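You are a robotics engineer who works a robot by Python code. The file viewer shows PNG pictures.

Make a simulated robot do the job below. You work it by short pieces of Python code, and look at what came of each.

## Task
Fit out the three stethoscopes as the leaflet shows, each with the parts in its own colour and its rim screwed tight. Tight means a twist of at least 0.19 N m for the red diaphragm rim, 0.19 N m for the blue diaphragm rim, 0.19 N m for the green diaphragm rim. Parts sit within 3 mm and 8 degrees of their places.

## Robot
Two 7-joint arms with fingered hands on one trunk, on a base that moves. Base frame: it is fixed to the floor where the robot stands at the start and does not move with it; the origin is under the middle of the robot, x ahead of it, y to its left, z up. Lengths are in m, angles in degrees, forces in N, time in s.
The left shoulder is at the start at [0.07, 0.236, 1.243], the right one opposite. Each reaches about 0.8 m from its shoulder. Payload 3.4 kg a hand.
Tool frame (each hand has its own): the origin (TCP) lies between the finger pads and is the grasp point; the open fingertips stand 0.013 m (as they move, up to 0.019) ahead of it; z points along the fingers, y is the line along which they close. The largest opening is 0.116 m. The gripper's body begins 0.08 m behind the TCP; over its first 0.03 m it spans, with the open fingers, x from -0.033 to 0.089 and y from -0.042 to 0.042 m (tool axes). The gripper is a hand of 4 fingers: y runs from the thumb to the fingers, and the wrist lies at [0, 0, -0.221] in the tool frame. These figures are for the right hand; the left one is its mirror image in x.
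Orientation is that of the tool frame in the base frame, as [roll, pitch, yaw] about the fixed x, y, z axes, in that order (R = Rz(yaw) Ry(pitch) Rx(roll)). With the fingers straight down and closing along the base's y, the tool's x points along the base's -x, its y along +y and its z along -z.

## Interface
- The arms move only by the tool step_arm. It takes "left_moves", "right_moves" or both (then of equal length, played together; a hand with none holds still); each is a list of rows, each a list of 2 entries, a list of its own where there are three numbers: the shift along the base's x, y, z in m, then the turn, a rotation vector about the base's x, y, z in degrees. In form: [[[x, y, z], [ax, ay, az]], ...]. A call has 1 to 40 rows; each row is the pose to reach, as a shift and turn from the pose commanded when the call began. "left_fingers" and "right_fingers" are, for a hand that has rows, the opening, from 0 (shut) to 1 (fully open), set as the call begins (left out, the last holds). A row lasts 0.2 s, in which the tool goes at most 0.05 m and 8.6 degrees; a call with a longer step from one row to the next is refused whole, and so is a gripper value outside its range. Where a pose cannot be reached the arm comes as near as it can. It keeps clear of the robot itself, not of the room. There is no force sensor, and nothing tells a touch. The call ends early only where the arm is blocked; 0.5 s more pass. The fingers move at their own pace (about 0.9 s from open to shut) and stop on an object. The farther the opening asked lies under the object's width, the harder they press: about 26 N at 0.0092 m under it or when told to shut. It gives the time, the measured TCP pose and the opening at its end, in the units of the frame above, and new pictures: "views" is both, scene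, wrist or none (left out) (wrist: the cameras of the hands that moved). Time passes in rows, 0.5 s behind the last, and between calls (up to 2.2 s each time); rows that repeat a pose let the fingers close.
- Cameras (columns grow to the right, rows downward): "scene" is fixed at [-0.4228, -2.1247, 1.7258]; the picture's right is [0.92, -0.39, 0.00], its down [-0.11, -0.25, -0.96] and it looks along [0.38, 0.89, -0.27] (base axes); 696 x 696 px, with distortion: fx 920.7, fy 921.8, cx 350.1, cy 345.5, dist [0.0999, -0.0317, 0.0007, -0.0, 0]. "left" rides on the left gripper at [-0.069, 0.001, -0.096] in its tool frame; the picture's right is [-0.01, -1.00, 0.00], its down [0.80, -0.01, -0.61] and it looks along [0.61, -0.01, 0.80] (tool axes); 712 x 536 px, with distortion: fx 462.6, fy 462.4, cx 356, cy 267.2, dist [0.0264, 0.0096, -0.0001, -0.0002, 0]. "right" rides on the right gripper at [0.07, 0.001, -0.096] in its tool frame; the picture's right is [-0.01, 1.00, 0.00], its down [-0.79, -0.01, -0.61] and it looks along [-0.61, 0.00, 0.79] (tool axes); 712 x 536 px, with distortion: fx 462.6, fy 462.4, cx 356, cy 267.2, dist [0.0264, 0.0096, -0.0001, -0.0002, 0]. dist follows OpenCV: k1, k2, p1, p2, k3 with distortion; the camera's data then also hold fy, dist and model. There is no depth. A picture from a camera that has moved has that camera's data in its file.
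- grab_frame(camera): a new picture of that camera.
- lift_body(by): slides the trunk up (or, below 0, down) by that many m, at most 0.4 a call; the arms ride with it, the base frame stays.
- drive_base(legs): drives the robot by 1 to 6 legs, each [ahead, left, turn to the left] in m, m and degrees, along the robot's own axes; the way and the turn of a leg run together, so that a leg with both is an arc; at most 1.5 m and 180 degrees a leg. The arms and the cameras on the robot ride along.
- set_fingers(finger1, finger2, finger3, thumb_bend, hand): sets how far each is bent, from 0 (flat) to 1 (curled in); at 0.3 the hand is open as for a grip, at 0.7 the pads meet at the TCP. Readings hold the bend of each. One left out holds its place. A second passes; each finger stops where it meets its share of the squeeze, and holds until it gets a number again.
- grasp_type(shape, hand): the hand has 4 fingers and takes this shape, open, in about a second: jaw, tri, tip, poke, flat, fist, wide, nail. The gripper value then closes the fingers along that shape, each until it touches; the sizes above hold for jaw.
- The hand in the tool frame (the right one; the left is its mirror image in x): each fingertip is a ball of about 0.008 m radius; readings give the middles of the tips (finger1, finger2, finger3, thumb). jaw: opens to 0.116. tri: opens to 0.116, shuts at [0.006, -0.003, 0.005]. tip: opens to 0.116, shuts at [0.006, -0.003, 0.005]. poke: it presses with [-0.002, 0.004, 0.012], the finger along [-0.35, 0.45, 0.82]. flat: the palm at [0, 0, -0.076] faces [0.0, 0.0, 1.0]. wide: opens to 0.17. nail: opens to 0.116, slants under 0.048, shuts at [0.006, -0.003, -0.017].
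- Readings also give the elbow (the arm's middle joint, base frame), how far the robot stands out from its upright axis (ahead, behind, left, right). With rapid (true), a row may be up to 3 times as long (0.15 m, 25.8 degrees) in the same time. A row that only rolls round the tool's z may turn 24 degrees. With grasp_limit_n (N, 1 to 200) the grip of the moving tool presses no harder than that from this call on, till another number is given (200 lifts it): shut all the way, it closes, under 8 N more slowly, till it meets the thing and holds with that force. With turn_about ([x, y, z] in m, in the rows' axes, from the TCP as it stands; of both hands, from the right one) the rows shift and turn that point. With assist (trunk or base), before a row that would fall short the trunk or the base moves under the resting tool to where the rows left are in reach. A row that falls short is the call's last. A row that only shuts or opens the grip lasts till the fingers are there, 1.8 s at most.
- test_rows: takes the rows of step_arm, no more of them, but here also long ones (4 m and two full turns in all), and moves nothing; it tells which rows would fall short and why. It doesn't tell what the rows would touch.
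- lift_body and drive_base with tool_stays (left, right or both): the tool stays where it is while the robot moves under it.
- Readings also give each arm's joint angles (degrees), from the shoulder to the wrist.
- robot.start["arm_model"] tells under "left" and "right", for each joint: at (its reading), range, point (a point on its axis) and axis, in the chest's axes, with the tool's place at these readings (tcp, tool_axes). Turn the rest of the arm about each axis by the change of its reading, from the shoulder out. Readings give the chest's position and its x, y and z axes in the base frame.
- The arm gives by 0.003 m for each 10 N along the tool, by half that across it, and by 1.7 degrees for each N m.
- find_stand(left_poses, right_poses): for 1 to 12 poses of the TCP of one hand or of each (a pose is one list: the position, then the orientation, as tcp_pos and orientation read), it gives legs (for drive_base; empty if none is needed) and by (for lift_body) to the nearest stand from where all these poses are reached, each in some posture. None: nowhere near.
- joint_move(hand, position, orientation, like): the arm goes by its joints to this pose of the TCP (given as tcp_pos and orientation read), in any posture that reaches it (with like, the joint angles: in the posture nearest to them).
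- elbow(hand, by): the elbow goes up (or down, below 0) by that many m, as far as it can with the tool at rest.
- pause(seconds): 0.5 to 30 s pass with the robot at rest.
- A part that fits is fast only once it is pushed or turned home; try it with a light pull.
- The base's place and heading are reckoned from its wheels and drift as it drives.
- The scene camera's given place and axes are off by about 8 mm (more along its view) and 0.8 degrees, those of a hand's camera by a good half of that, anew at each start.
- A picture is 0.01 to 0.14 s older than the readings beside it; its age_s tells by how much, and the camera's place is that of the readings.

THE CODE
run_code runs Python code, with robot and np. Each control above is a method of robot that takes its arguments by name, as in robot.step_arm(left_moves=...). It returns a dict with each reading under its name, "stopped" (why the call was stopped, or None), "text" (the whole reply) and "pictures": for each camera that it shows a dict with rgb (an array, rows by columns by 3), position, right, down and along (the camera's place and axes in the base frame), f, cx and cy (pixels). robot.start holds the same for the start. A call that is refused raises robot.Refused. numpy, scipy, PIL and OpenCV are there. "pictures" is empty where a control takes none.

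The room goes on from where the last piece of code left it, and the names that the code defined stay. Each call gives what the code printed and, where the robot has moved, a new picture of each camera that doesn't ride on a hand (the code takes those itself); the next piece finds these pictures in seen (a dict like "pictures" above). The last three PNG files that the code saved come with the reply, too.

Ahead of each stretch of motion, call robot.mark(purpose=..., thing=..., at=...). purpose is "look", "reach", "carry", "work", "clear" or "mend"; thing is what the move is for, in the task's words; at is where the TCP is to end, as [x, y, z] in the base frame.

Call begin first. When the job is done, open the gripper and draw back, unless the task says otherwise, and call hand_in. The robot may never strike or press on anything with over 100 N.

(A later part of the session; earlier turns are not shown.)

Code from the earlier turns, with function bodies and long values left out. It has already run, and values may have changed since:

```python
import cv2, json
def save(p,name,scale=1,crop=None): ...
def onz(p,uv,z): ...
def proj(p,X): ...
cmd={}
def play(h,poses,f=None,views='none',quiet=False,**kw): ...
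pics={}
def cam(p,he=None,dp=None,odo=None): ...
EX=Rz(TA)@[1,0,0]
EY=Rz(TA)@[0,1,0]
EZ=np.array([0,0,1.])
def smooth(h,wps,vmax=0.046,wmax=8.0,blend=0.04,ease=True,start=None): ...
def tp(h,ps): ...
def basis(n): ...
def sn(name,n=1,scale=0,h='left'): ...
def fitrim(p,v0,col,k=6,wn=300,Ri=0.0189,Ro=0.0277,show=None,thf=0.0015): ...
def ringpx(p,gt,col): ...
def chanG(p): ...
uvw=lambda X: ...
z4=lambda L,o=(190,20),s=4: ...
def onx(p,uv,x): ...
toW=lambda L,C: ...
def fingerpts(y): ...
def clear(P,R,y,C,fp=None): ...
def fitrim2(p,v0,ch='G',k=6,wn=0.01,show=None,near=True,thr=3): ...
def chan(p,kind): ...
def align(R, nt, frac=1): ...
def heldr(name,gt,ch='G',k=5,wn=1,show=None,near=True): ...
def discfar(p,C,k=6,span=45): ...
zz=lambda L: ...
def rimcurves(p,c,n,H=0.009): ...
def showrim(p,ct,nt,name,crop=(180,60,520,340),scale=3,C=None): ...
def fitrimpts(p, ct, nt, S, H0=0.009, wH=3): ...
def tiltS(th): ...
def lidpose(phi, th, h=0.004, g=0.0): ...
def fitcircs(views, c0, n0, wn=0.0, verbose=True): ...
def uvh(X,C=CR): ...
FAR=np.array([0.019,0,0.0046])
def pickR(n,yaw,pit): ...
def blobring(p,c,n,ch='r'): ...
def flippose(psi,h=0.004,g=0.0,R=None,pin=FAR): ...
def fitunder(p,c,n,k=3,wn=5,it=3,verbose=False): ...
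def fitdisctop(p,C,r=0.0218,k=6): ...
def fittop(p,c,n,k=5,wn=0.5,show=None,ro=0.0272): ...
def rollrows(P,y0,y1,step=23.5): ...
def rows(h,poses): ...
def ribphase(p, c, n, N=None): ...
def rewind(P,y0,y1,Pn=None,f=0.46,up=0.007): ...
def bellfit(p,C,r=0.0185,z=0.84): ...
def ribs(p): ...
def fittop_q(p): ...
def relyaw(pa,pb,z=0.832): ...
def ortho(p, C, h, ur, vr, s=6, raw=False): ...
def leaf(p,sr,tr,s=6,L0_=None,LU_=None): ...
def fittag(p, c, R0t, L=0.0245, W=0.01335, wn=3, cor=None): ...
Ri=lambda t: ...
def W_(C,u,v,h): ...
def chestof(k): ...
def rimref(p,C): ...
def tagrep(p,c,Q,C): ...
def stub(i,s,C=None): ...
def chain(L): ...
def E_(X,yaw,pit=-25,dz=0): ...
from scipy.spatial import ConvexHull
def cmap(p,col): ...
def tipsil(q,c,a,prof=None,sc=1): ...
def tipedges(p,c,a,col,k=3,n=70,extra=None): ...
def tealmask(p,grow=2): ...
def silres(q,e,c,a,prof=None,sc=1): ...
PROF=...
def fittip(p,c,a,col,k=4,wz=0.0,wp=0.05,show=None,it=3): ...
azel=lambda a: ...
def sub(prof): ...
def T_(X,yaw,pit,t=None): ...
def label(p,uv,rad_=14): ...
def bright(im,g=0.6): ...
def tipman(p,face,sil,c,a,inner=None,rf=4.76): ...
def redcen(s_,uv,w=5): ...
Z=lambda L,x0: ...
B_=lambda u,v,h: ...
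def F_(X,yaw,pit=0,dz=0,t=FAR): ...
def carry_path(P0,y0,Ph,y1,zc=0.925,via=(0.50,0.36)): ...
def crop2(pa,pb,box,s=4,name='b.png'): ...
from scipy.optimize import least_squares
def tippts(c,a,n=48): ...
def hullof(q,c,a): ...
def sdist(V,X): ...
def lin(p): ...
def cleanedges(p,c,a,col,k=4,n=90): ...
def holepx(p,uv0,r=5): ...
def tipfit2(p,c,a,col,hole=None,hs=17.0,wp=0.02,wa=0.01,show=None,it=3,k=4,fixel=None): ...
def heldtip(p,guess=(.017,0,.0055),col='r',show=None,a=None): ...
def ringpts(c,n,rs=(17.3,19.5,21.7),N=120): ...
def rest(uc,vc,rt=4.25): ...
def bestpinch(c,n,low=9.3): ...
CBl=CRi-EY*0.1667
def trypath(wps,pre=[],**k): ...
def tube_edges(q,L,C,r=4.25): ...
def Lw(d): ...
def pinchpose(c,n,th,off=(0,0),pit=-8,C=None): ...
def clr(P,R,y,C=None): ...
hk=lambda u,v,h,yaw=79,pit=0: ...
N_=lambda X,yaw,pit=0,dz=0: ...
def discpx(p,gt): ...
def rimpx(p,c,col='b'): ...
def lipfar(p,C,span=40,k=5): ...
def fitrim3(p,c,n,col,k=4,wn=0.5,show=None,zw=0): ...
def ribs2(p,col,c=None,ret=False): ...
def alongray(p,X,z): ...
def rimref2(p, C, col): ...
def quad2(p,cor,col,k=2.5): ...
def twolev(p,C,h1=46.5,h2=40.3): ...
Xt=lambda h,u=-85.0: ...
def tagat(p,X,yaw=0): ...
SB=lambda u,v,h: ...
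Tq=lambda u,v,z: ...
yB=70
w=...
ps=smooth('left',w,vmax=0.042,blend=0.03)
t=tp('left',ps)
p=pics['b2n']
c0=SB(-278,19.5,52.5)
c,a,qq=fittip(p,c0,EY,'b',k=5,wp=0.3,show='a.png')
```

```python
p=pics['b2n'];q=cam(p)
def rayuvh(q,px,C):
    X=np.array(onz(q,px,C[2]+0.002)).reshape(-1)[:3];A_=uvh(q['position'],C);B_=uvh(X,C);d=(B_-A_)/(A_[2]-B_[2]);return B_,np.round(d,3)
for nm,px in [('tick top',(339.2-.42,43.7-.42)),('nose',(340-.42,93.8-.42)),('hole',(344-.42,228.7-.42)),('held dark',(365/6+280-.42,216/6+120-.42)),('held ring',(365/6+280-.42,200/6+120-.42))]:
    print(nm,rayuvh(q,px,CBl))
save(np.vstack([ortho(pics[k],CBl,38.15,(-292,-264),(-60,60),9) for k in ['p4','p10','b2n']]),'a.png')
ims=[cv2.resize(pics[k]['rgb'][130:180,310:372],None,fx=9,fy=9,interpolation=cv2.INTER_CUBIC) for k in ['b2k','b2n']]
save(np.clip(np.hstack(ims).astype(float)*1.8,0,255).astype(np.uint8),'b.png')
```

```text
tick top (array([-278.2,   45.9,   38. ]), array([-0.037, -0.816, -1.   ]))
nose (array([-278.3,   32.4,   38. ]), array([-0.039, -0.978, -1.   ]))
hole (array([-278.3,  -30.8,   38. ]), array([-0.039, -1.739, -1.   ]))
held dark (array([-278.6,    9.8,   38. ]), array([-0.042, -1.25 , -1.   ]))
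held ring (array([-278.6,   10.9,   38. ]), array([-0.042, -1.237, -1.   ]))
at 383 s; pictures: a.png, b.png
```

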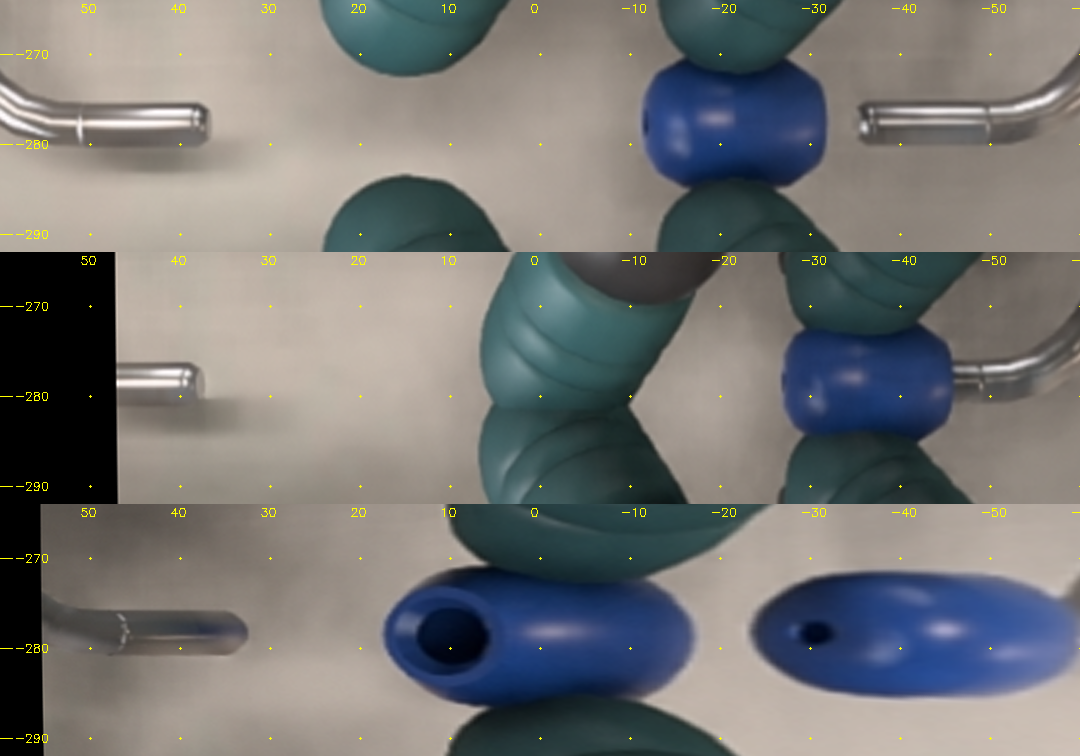

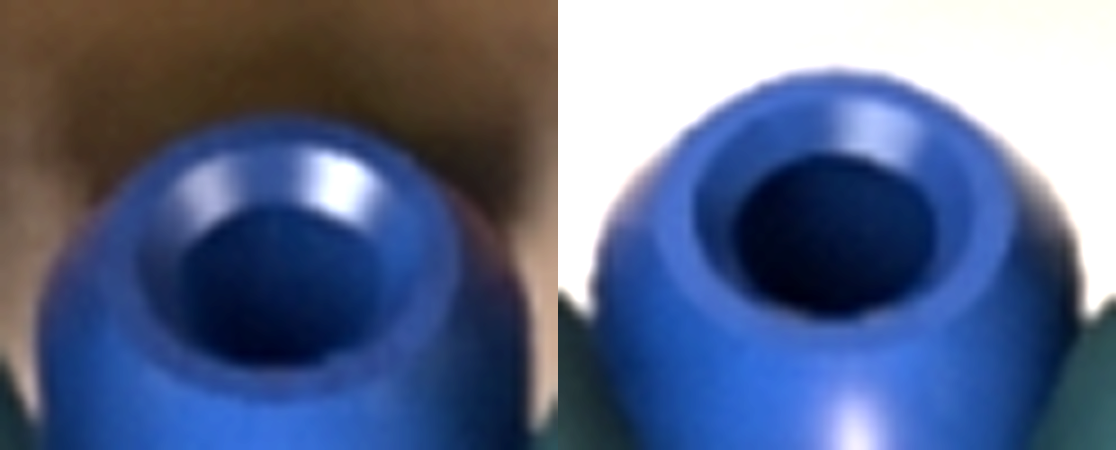

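```python
NB=lambda v,h,u=-278.0:N_(SB(u,v,h),90,28)
play('left',[NB(19,49),NB(21,44.5),NB(24,43.5)])
p=sn('b2o',2,0);q=cam(p);print(p['tips'])
c,a,qq=fittip(p,SB(-278,20,37.3),EY,'b',k=4,wp=0.3);print(uvh(c,CBl),azel(a),qq)
save(p,'a.png',5,(260,50,420,290))
save(ortho(p,CBl,37.7,(-292,-264),(-60,60),9),'b.png')
```

```text
left t=383.8 pos [0.4093 0.4438 0.8863] rpy [180.0, -27.9, -82.9] err mm [-2.3  1.   0.4] deg [ 0.1   0.01 -0.1 ] w 0.0095 q [65.3, 118.8, -134.5, 105.9, -35.5, 30.8, -42.0] elb [0.2751, 0.5342, 1.3613] stopped None
[[-0.0194  0.0136  0.0038]
 [ 0.0192  0.0114  0.0039]
 [ 0.0196 -0.0121  0.0042]
 [-0.0178 -0.0124  0.005 ]]
[-278.6   19.    36.5] [91.2 -5.4] [ 0.29 45.  ]
at 384 s; pictures: scene, a.png, b.png
```

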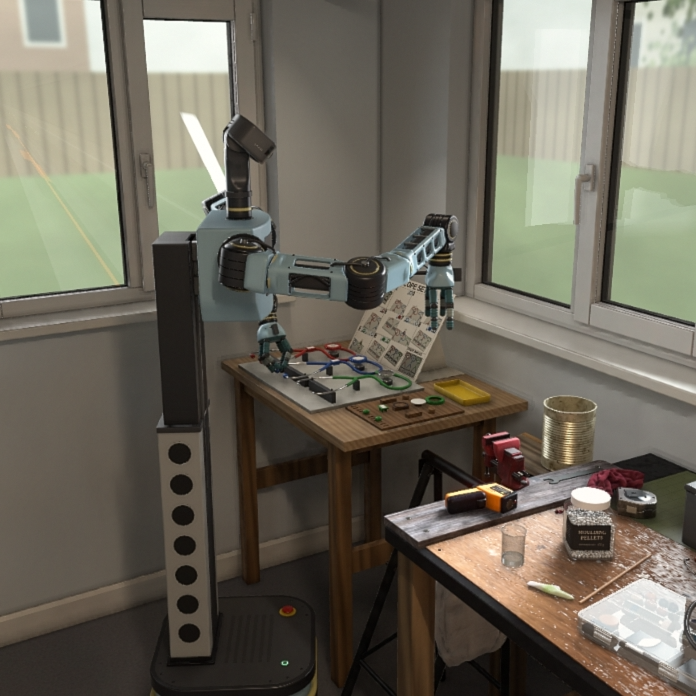

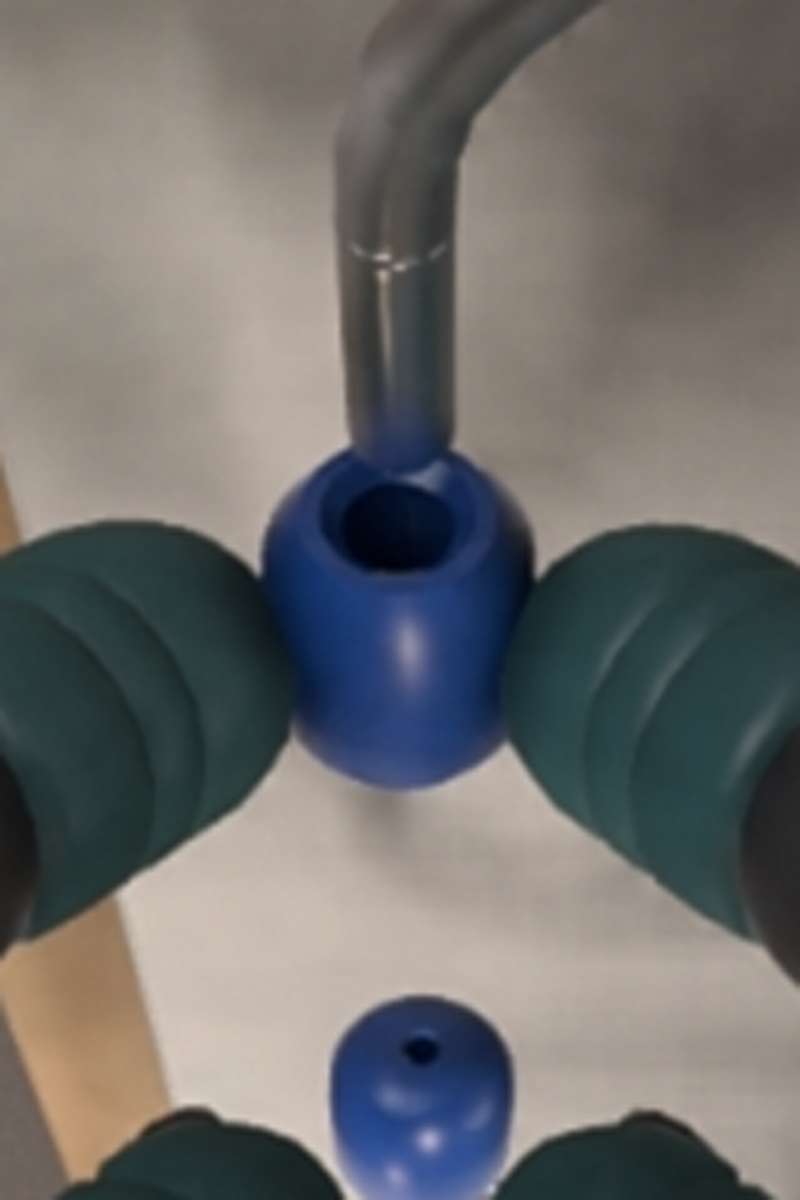

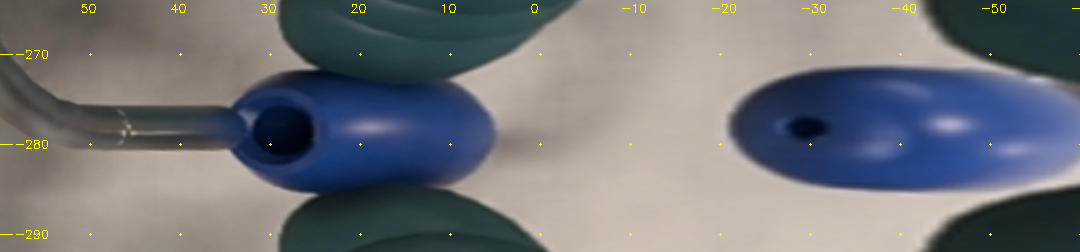

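```python
play('left',[NB(26.5,42.3,-277.8),NB(29,42.3,-277.8),NB(31.5,42.3,-277.8)])
p=sn('b2p',2,0);q=cam(p);print(p['tips'])
c,a,qq=fittip(p,SB(-278,27,36),EY,'b',k=4,wp=0.3);print(uvh(c,CBl),azel(a),qq)
save(p,'a.png',5,(260,50,420,290))
save(ortho(p,CBl,36.5,(-292,-264),(-60,60),9),'b.png')
```

```text
left t=385.0 pos [0.4093 0.4498 0.8846] rpy [180.0, -27.9, -82.9] err mm [-1.6 -0.4 -0.1] deg [ 0.1   0.01 -0.1 ] w 0.0093 q [66.2, 118.8, -135.1, 104.3, -34.8, 32.0, -43.1] elb [0.2736, 0.5306, 1.3592] stopped None
[[-0.0193  0.0138  0.0045]
 [ 0.0192  0.0114  0.0039]
 [ 0.0196 -0.0121  0.0042]
 [-0.0178 -0.0124  0.005 ]]
[-279.3   12.3   24.6] [96.4 -4. ] [ 0.52 39.  ]
at 385 s; pictures: scene, a.png, b.png
```

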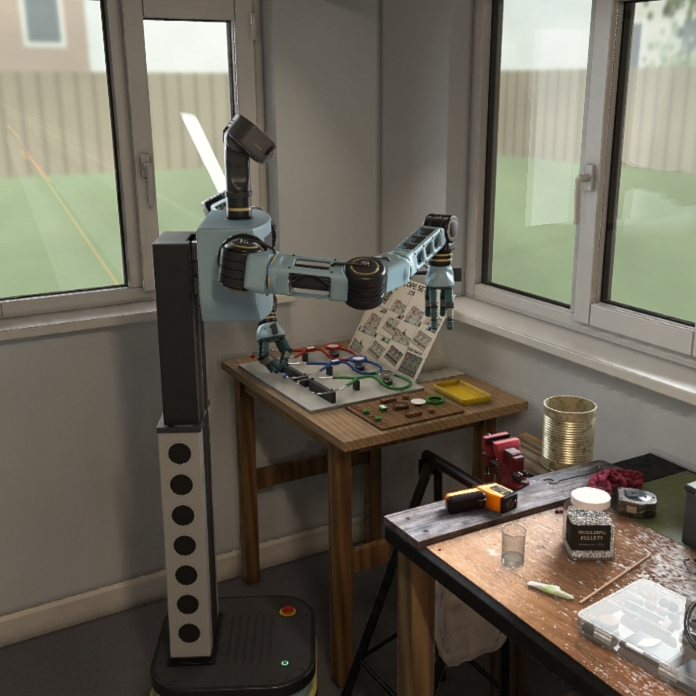

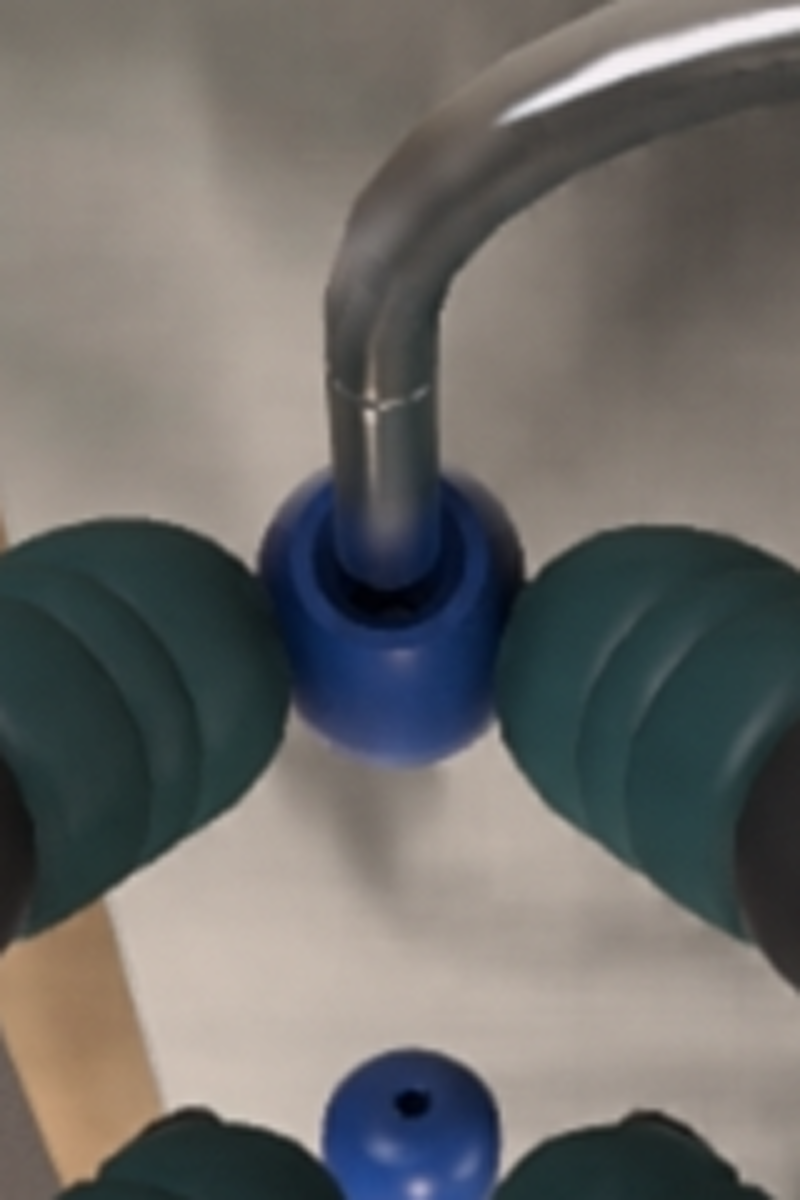

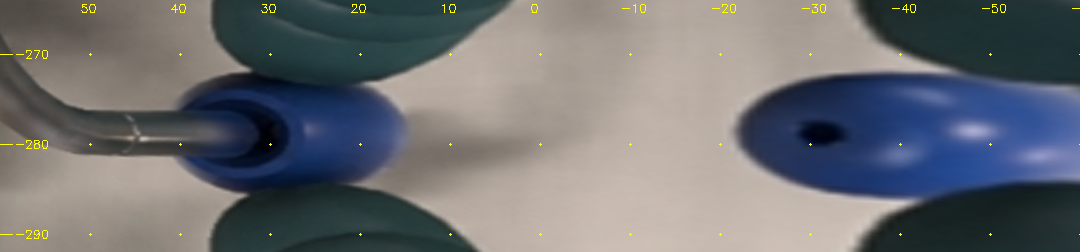

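```python
def gam(im,g=0.55): return (255*(im/255.)**g).astype(np.uint8)
ims=[gam(cv2.resize(pics[k]['rgb'][120:215,300:378],None,fx=8,fy=8,interpolation=cv2.INTER_CUBIC)) for k in ['b2o','b2p']]
save(np.hstack(ims),'a.png')
for k in ['p4','p5','p6','p7','p8','p9']:
    pp=pics[k];P,R=pp['cmd'];print(k,uvh(P+R@FAR,CBl),pp['tips'][1:3].tolist())
ims=[cv2.resize(pics[k]['rgb'][250:390,290:400],None,fx=3,fy=3,interpolation=cv2.INTER_CUBIC) for k in ['p5','p6','p7','p8']]
save(np.hstack(ims),'b.png')
```

```text
p4 [-277.5  -19.    52. ] [[0.0196, 0.0127, 0.0037], [0.019, -0.013, 0.0041]]
p5 [-277.8  -29.3   42.1] [[0.0196, 0.0127, 0.0037], [0.019, -0.013, 0.0041]]
p6 [-277.9  -29.6   44. ] [[0.0196, 0.0127, 0.0037], [0.019, -0.013, 0.0041]]
p7 [-278.3  -27.6   38.1] [[0.0192, 0.0163, 0.0052], [0.019, -0.0158, 0.0059]]
p8 [-278.2  -27.7   37.8] [[0.0194, 0.0109, 0.0043], [0.0196, -0.0114, 0.0039]]
p9 [-278.5  -41.3   37.7] [[0.0194, 0.0109, 0.0043], [0.0196, -0.0114, 0.0039]]
at 385 s; pictures: a.png, b.png
```

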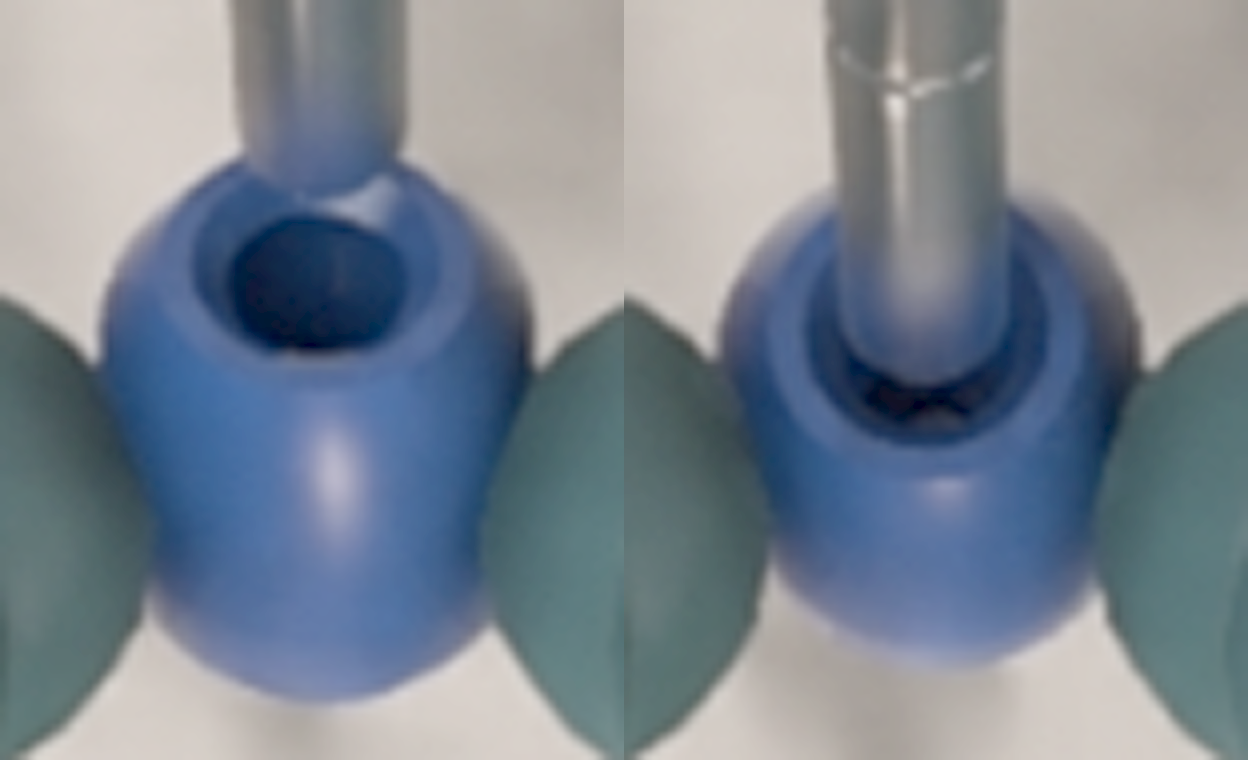

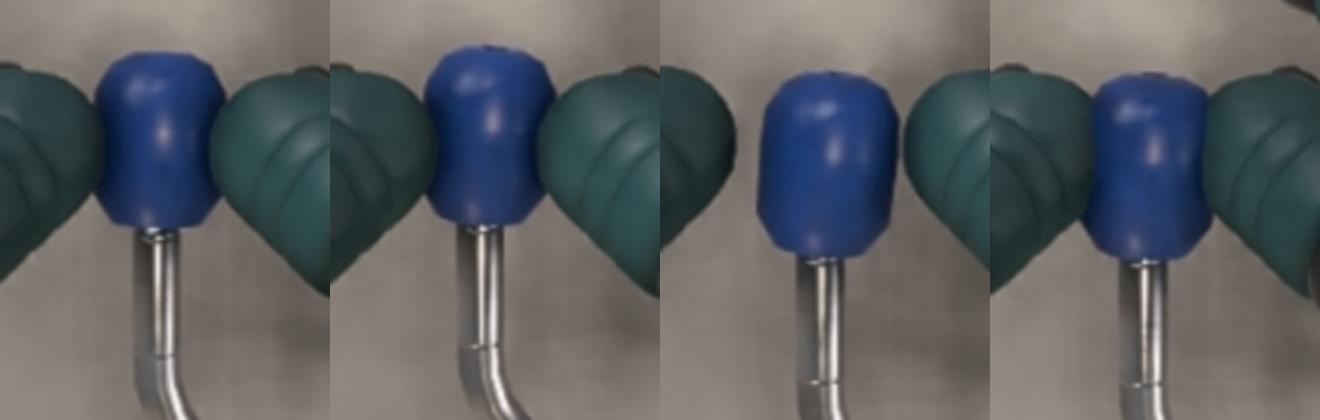

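```python
play('left',[NB(31.7,43.6,-277.9),NB(32.0,44.9,-278.0)])
p=sn('b2q',2,0);q=cam(p);print(p['tips'])
ims=[gam(cv2.resize(pics[k]['rgb'][110:215,300:378],None,fx=7,fy=7,interpolation=cv2.INTER_CUBIC)) for k in ['b2p','b2q']]
save(np.hstack(ims),'a.png')
save(ortho(p,CBl,37,(-292,-264),(-60,60),9),'b.png')
```

```text
left t=385.9 pos [0.4077 0.4523 0.8863] rpy [180.0, -27.9, -82.9] err mm [-2.9  1.6 -1. ] deg [ 0.1   0.01 -0.1 ] w 0.0097 q [65.6, 119.3, -134.5, 104.7, -35.1, 32.1, -42.9] elb [0.2732, 0.5348, 1.3629] stopped None
[[-0.0191  0.0123  0.0047]
 [ 0.0192  0.0123  0.0049]
 [ 0.0196 -0.0121  0.0042]
 [-0.0182 -0.013   0.0046]]
at 386 s; pictures: scene, a.png, b.png
```

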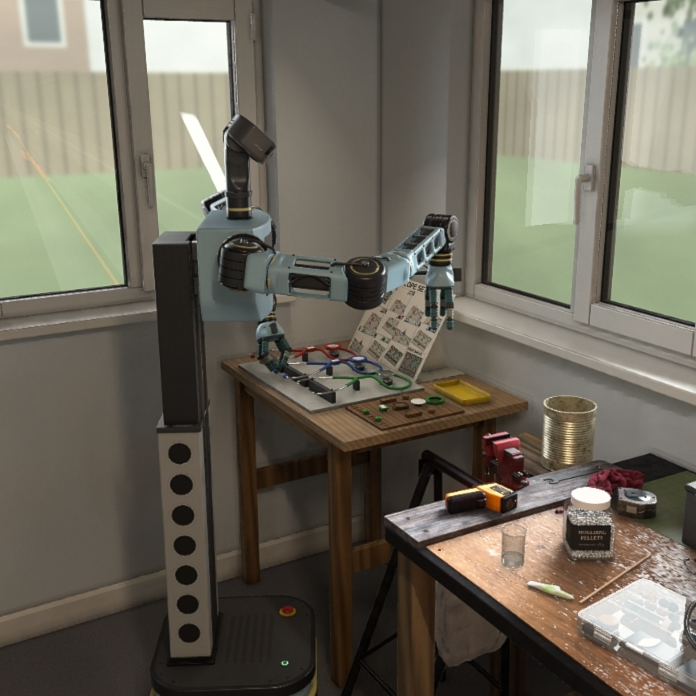

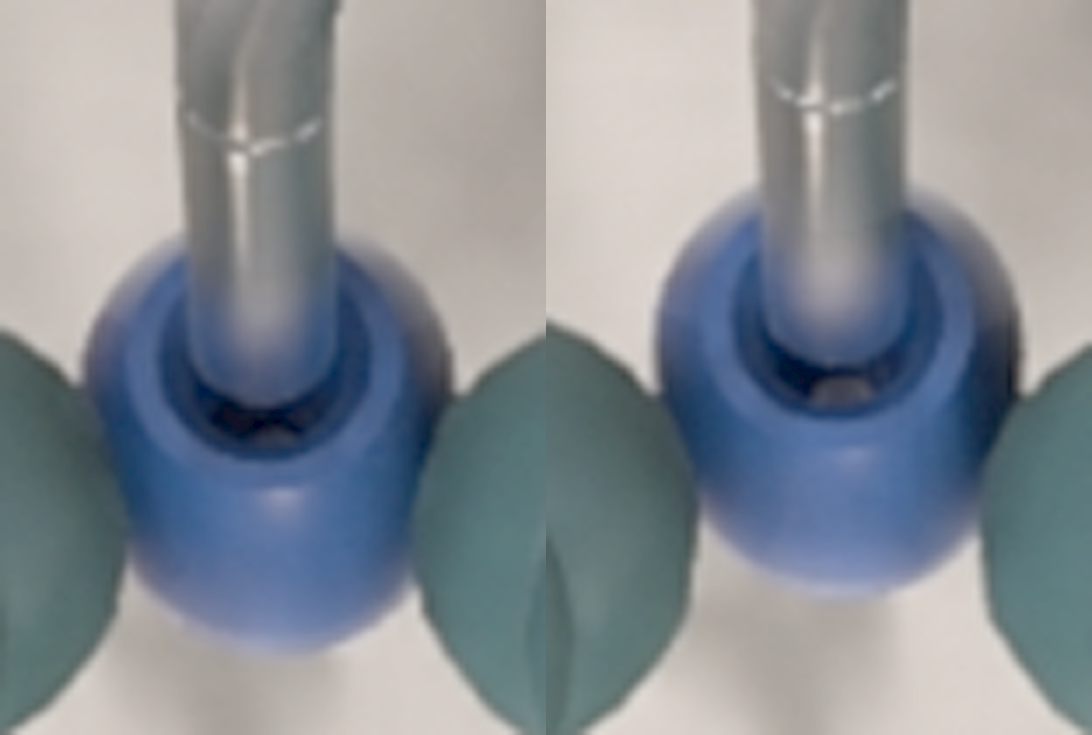

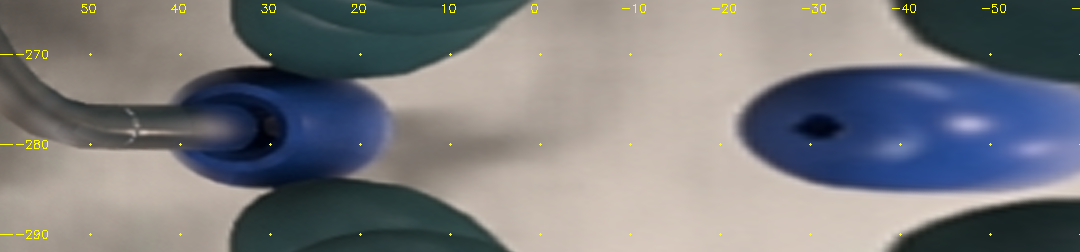

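```python
def P7(pts,x0=546): return np.array([[300+(x-x0+0.5)/7-0.5,110+(y+0.5)/7-0.5] for x,y in pts])
Eq=P7([(657,350),(662,300),(683,245),(720,205),(750,187),(930,192),(975,220),(1005,270),(1021,330),(1020,375),(664,385),(712,530),(750,567),(800,590),(850,597),(900,587),(950,560),(975,530)])
Rq=P7([(738,315),(750,365),(785,405),(840,421),(895,405),(930,365),(943,315),(935,265),(745,265)])
Ep=P7([(84,385),(90,335),(115,285),(150,250),(185,230),(350,232),(400,258),(435,310),(452,370),(452,390),(135,555),(170,605),(220,640),(280,657),(340,640),(390,600),(412,565)],0)
Rp=P7([(160,355),(172,405),(210,447),(262,462),(320,445),(358,405),(372,355),(362,305),(170,305)],0)
def ringres(q,m,a,r,pts):
    e1,e2=basis(a);t=np.radians(np.arange(0,360,5));uv=proj(q,m+r*1e-3*(np.outer(np.cos(t),e1)+np.outer(np.sin(t),e2)));H=ConvexHull(uv)
    return (pts@H.equations[:,:2].T+H.equations[:,2]).max(1),uv
def mk(az,el): az,el=np.radians([az,el]);return np.cos(el)*(np.cos(az)*EX+np.sin(az)*EY)+np.sin(el)*EZ
def fitman(p,E,Rg,x0,C):
    q=cam(p)
    def f(x):
        m=W_(C,*x[:3]);a=mk(x[3],x[4]);eq=tipsil(q,m-a*0.009,a)[1]
        return np.r_[(E@eq[:,:2].T+eq[:,2]).max(1),ringres(q,m,a,x[5],Rg)[0]]
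    s_=least_squares(f,np.r_[x0,3.7],loss='soft_l1',f_scale=0.4,diff_step=None);return s_.x,np.abs(s_.fun).mean()
for k,E,Rg in [('b2p',Ep,Rp),('b2q',Eq,Rq)]:
    x,e=fitman(pics[k],E,Rg,[-278,32,36,90,20],CBl);print(k,np.round(x,1),round(e,2))
    P,R=pics[k]['cmd'];m=W_(CBl,*x[:3]);a=mk(x[3],x[4])
    for t in pics[k]['tips'][[0,3]]:
        B=P+R@t;s=(m-B)@a*1e3;rad=np.linalg.norm((B-m)+a*s*1e-3)*1e3
        print('  ball',uvh(B,CBl),'dist',np.round(np.hypot(PROF[:,0]-s,PROF[:,1]-rad).min(),1))
```

```text
b2p [-278.6   38.    39.5   89.8   17.7    3.7] 0.5
  ball [-291.6   31.8   42.2] dist 7.0
  ball [-265.4   30.3   42.5] dist 7.5
b2q [-277.9   38.3   40.2   89.2   20.     3.6] 0.43
  ball [-290.3   32.    44.8] dist 7.2
  ball [-265.    31.3   45.3] dist 8.0
at 386 s; pictures: none, as the robot has not moved
```

```python
robot.mark(purpose='work',thing='second blue ear tip onto its stub',at=NB(39,37)[0].tolist())
play('left',[NB(32.0,44.9),NB(29,41),NB(25.5,36.8)],f=0.15)
p=sn('b2r',2,0);q=cam(p);print(p['tips'])
save(gam(cv2.resize(p['rgb'][110:260,270:410],None,fx=6,fy=6,interpolation=cv2.INTER_CUBIC),0.7),'a.png')
save(ortho(p,CBl,37,(-292,-264),(-60,60),9),'b.png')
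```

```text
left t=387.2 pos [0.4089 0.4443 0.879 ] rpy [180.0, -27.9, -82.9] err mm [-2.5  0.  -0.2] deg [ 0.1   0.01 -0.1 ] w 0.0171 q [66.8, 117.7, -136.4, 104.5, -34.4, 30.4, -43.1] elb [0.2812, 0.533, 1.3565] stopped None
[[-0.0187  0.0169  0.005 ]
 [ 0.0188  0.017   0.005 ]
 [ 0.0185 -0.0166  0.0039]
 [-0.018  -0.0168  0.0058]]
at 387 s; pictures: scene, a.png, b.png
```

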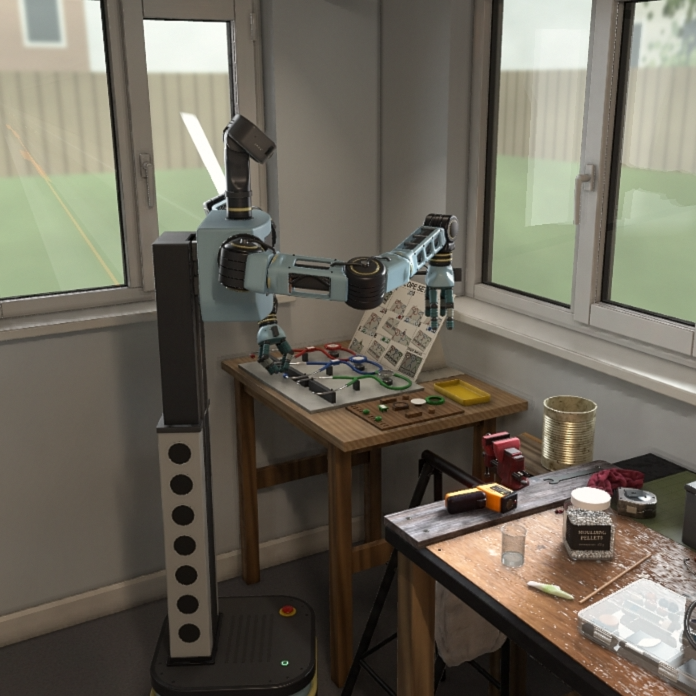

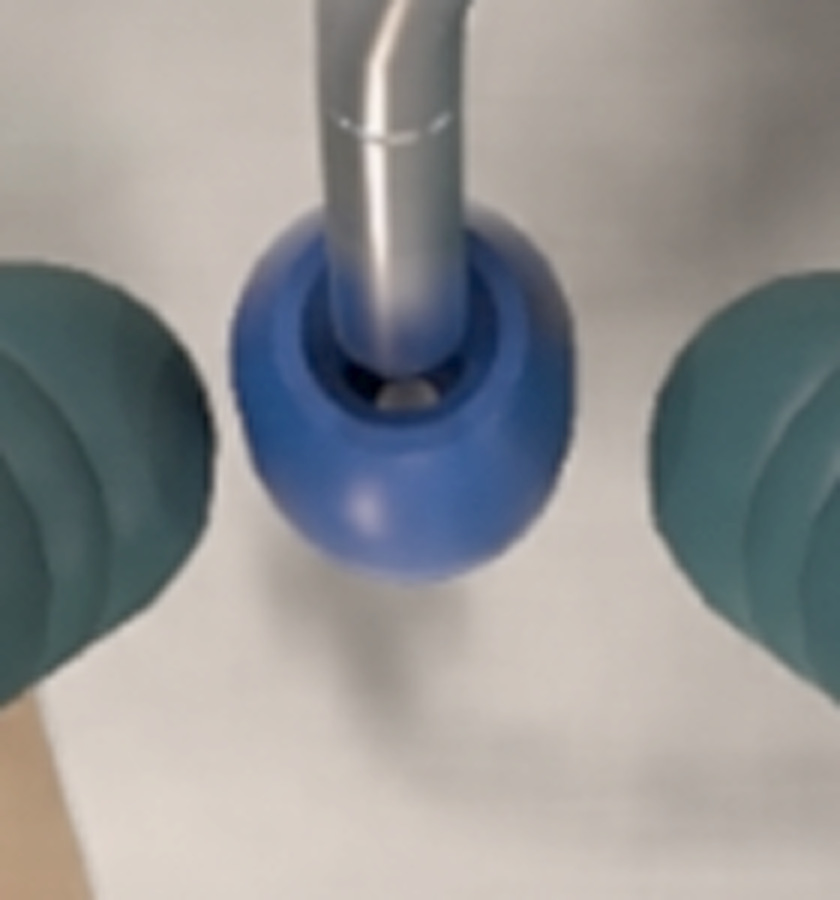

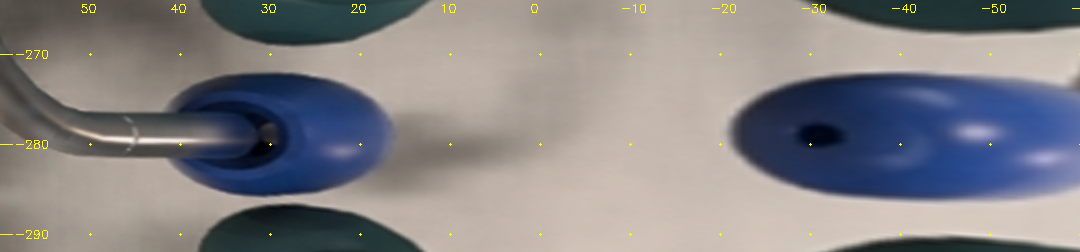

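```python
play('left',[NB(25.3,33.3,-279.0)],quiet=True)
g=cmd['left']
play('left',[g,g,g],f=0.095,grasp_limit_n=3,quiet=True)
p=sn('b2s',1,0)
play('left',[NB(25.2,35.5,-278.8),NB(25.2,37.6,-278.6)])
p=sn('b2t',2,0);q=cam(p);print(pics['b2s']['tips'],p['tips'])
save(np.hstack([gam(cv2.resize(pics[k]['rgb'][110:240,290:395],None,fx=6,fy=6,interpolation=cv2.INTER_CUBIC),0.7) for k in ['b2s','b2t']]),'a.png')
save(ortho(p,CBl,37,(-292,-264),(-60,60),9),'b.png')
```

```text
left t=390.0 pos [0.4076 0.4432 0.8802] rpy [180.0, -27.9, -82.9] err mm [-3.3 -0.7  0.2] deg [ 0.1   0.01 -0.1 ] w 0.0122 q [66.6, 117.8, -136.3, 104.8, -34.4, 30.3, -43.1] elb [0.2785, 0.5326, 1.3581] stopped None
[[-0.0188  0.0129  0.0043]
 [ 0.0192  0.0094  0.0036]
 [ 0.0185 -0.0102  0.004 ]
 [-0.0177 -0.0138  0.0045]] [[-0.0188  0.0129  0.0043]
 [ 0.0192  0.0094  0.0036]
 [ 0.0185 -0.0102  0.004 ]
 [-0.0177 -0.0138  0.0045]]
at 390 s; pictures: scene, a.png, b.png
```

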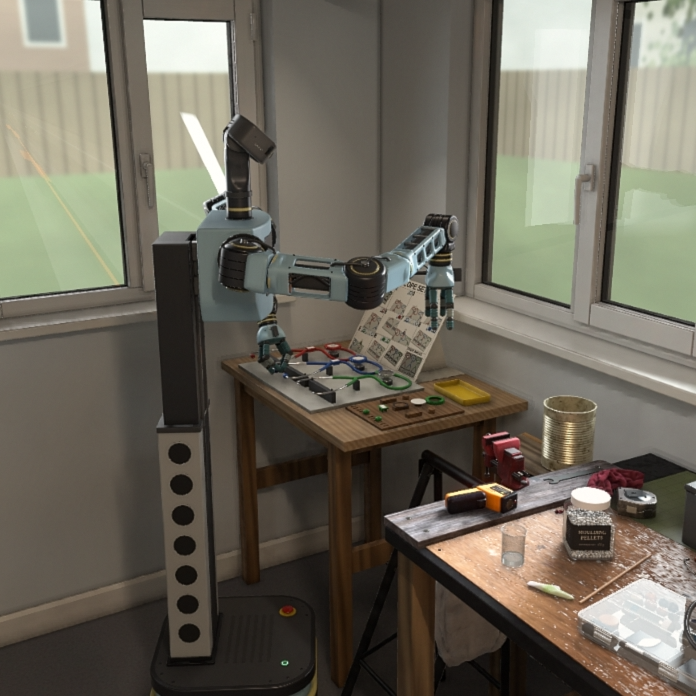

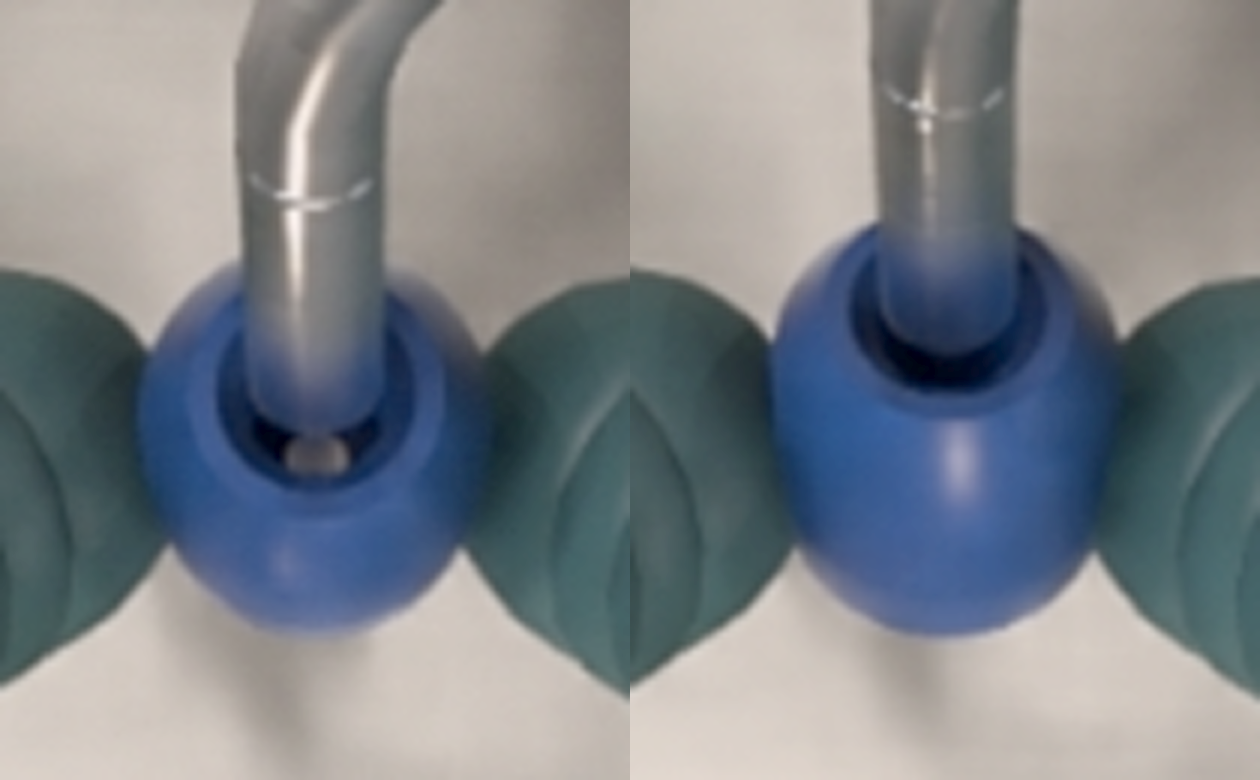

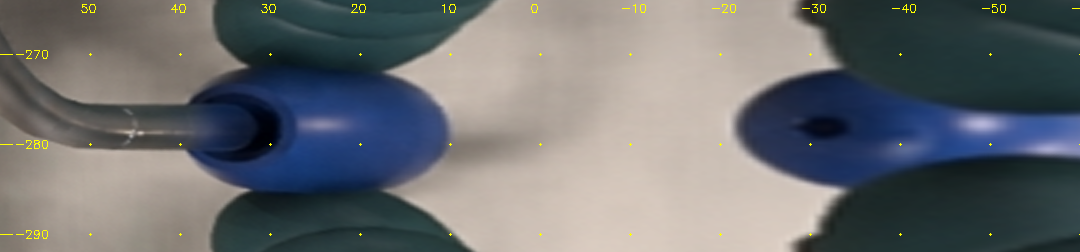

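```python
g=cmd['left']
play('left',[g,g],f=0.0,grasp_limit_n=30,quiet=True)
p=sn('b2u',1,0)
play('left',[NB(v,37.8,-278.5) for v in (27.6,31,35,38.8)])
p=sn('b2v',2,0);q=cam(p);print(pics['b2u']['tips'],p['tips'])
save(np.hstack([gam(cv2.resize(pics[k]['rgb'][110:240,290:395],None,fx=6,fy=6,interpolation=cv2.INTER_CUBIC),0.7) for k in ['b2u','b2v']]),'a.png')
save(ortho(p,CBl,37,(-292,-264),(-60,60),9),'b.png')
```

```text
left t=392.0 pos [0.4071 0.4506 0.8812] rpy [179.9, -28.4, -83.0] err mm [-2.2 -6.8  1. ] deg [-0.41  0.04 -0.25] w 0.0116 q [68.1, 118.4, -137.3, 102.5, -33.3, 33.0, -45.3] elb [0.2735, 0.5353, 1.3573] stopped None
[[-0.0192  0.011   0.0043]
 [ 0.0193  0.0042  0.0012]
 [ 0.0192 -0.0052  0.0003]
 [-0.0179 -0.0114  0.0028]] [[-0.0192  0.0126  0.0045]
 [ 0.0193  0.0042  0.0012]
 [ 0.0192 -0.0052  0.0003]
 [-0.0179 -0.0114  0.0028]]
at 392 s; pictures: scene, a.png, b.png
```

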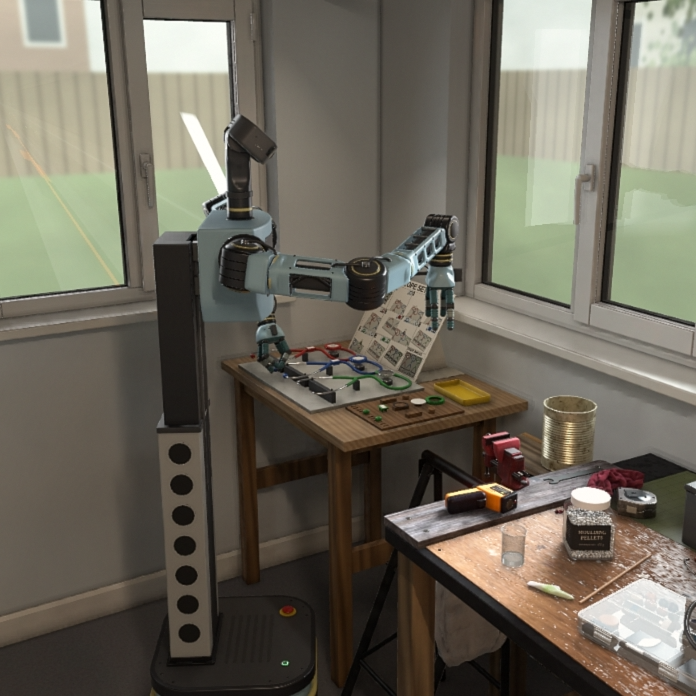

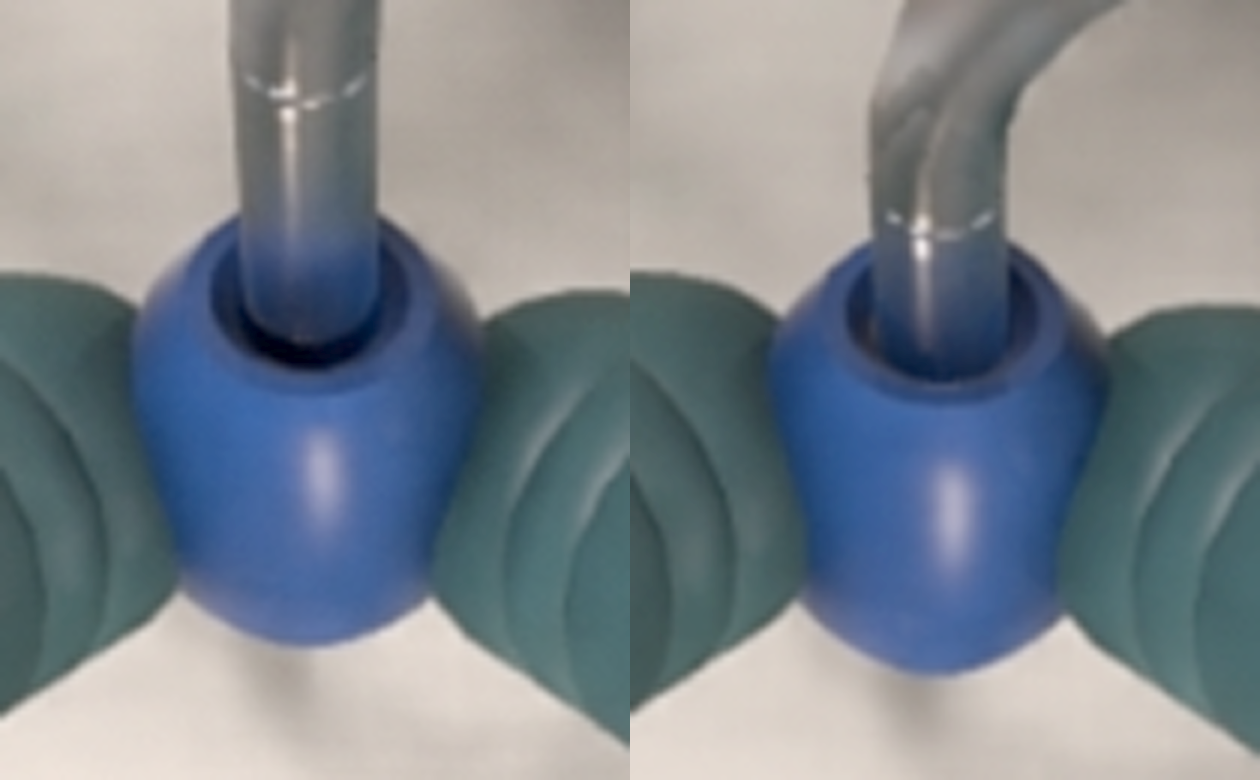

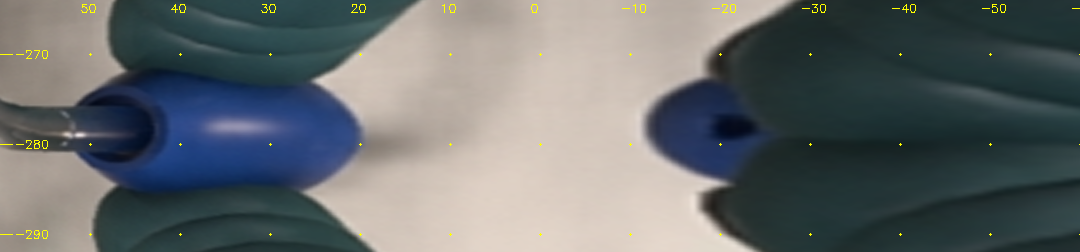

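```python
play('left',[NB(40.5,36.3,-278.5),NB(43,35.8,-278.5)])
p=sn('b2w',2,0);q=cam(p);print(p['tips'])
save(np.hstack([gam(cv2.resize(pics[k]['rgb'][110:240,290:395],None,fx=6,fy=6,interpolation=cv2.INTER_CUBIC),0.7) for k in ['b2v','b2w']]),'a.png')
save(ortho(p,CBl,37,(-292,-264),(-50,70),9),'b.png')
```

```text
left t=393.0 pos [0.4071 0.4569 0.8803] rpy [180.0, -28.4, -83.0] err mm [-1.6 -4.7  2.1] deg [-0.4  -0.05 -0.2 ] w 0.0116 q [69.0, 118.3, -138.1, 101.3, -32.8, 33.6, -46.0] elb [0.2754, 0.5298, 1.3532] stopped None
[[-0.0192  0.0126  0.0045]
 [ 0.0193  0.0042  0.0012]
 [ 0.0192 -0.0052  0.0003]
 [-0.0179 -0.0114  0.0028]]
at 393 s; pictures: scene, a.png, b.png
```

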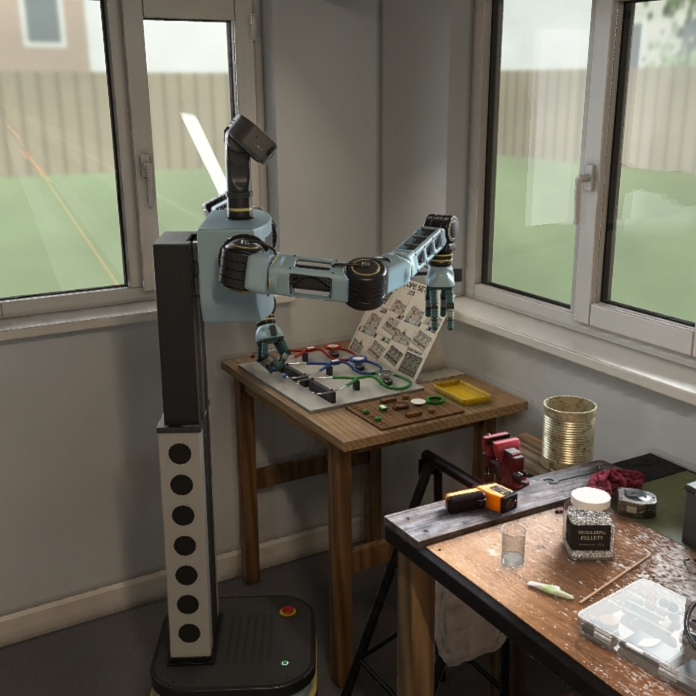

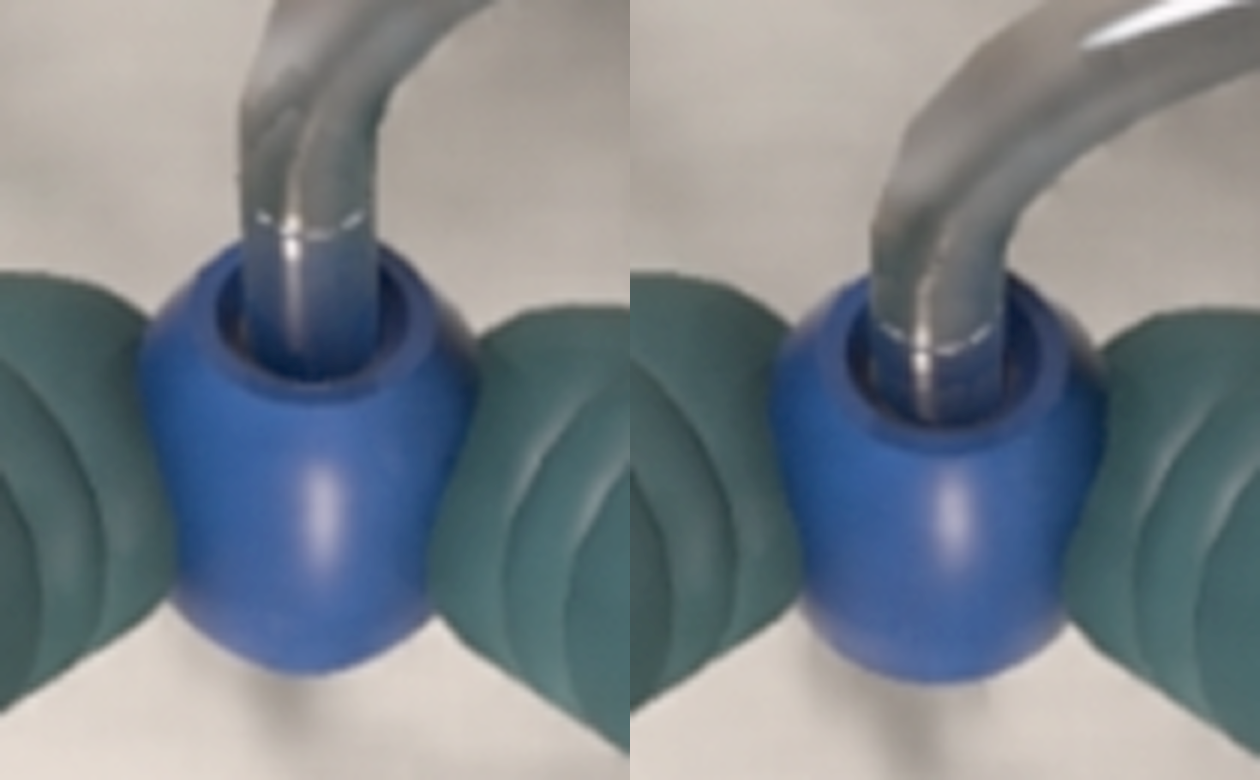

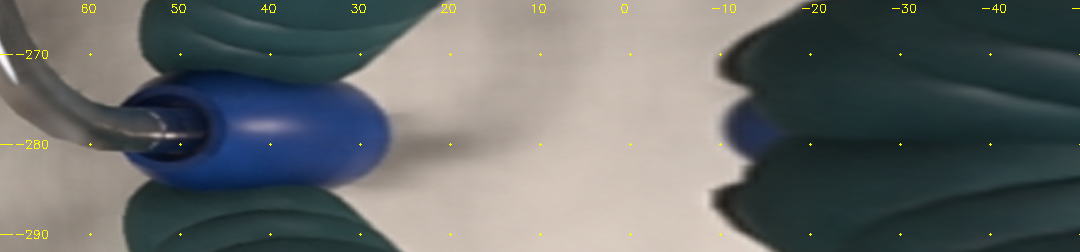

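```python
play('left',[NB(38.5,36.8,-278.5),NB(34.5,37,-278.5)])
p=sn('b2x',2,0);q=cam(p);print(p['tips'])
save(np.hstack([gam(cv2.resize(pics[k]['rgb'][110:240,290:395],None,fx=6,fy=6,interpolation=cv2.INTER_CUBIC),0.7) for k in ['b2w','b2x']]),'a.png')
save(ortho(p,CBl,37,(-292,-264),(-50,70),9),'b.png')
```

```text
left t=394.1 pos [0.4081 0.4522 0.8798] rpy [-180.0, -28.0, -83.1] err mm [-1.7 -0.9  0.4] deg [ 0.  -0.  -0.3] w 0.0107 q [67.7, 118.2, -137.1, 102.8, -33.5, 32.2, -44.9] elb [0.2764, 0.5323, 1.3546] stopped None
[[-0.0187  0.0116  0.0038]
 [ 0.0193  0.0042  0.0012]
 [ 0.0192 -0.0052  0.0003]
 [-0.0185 -0.011   0.0031]]
at 394 s; pictures: scene, a.png, b.png
```

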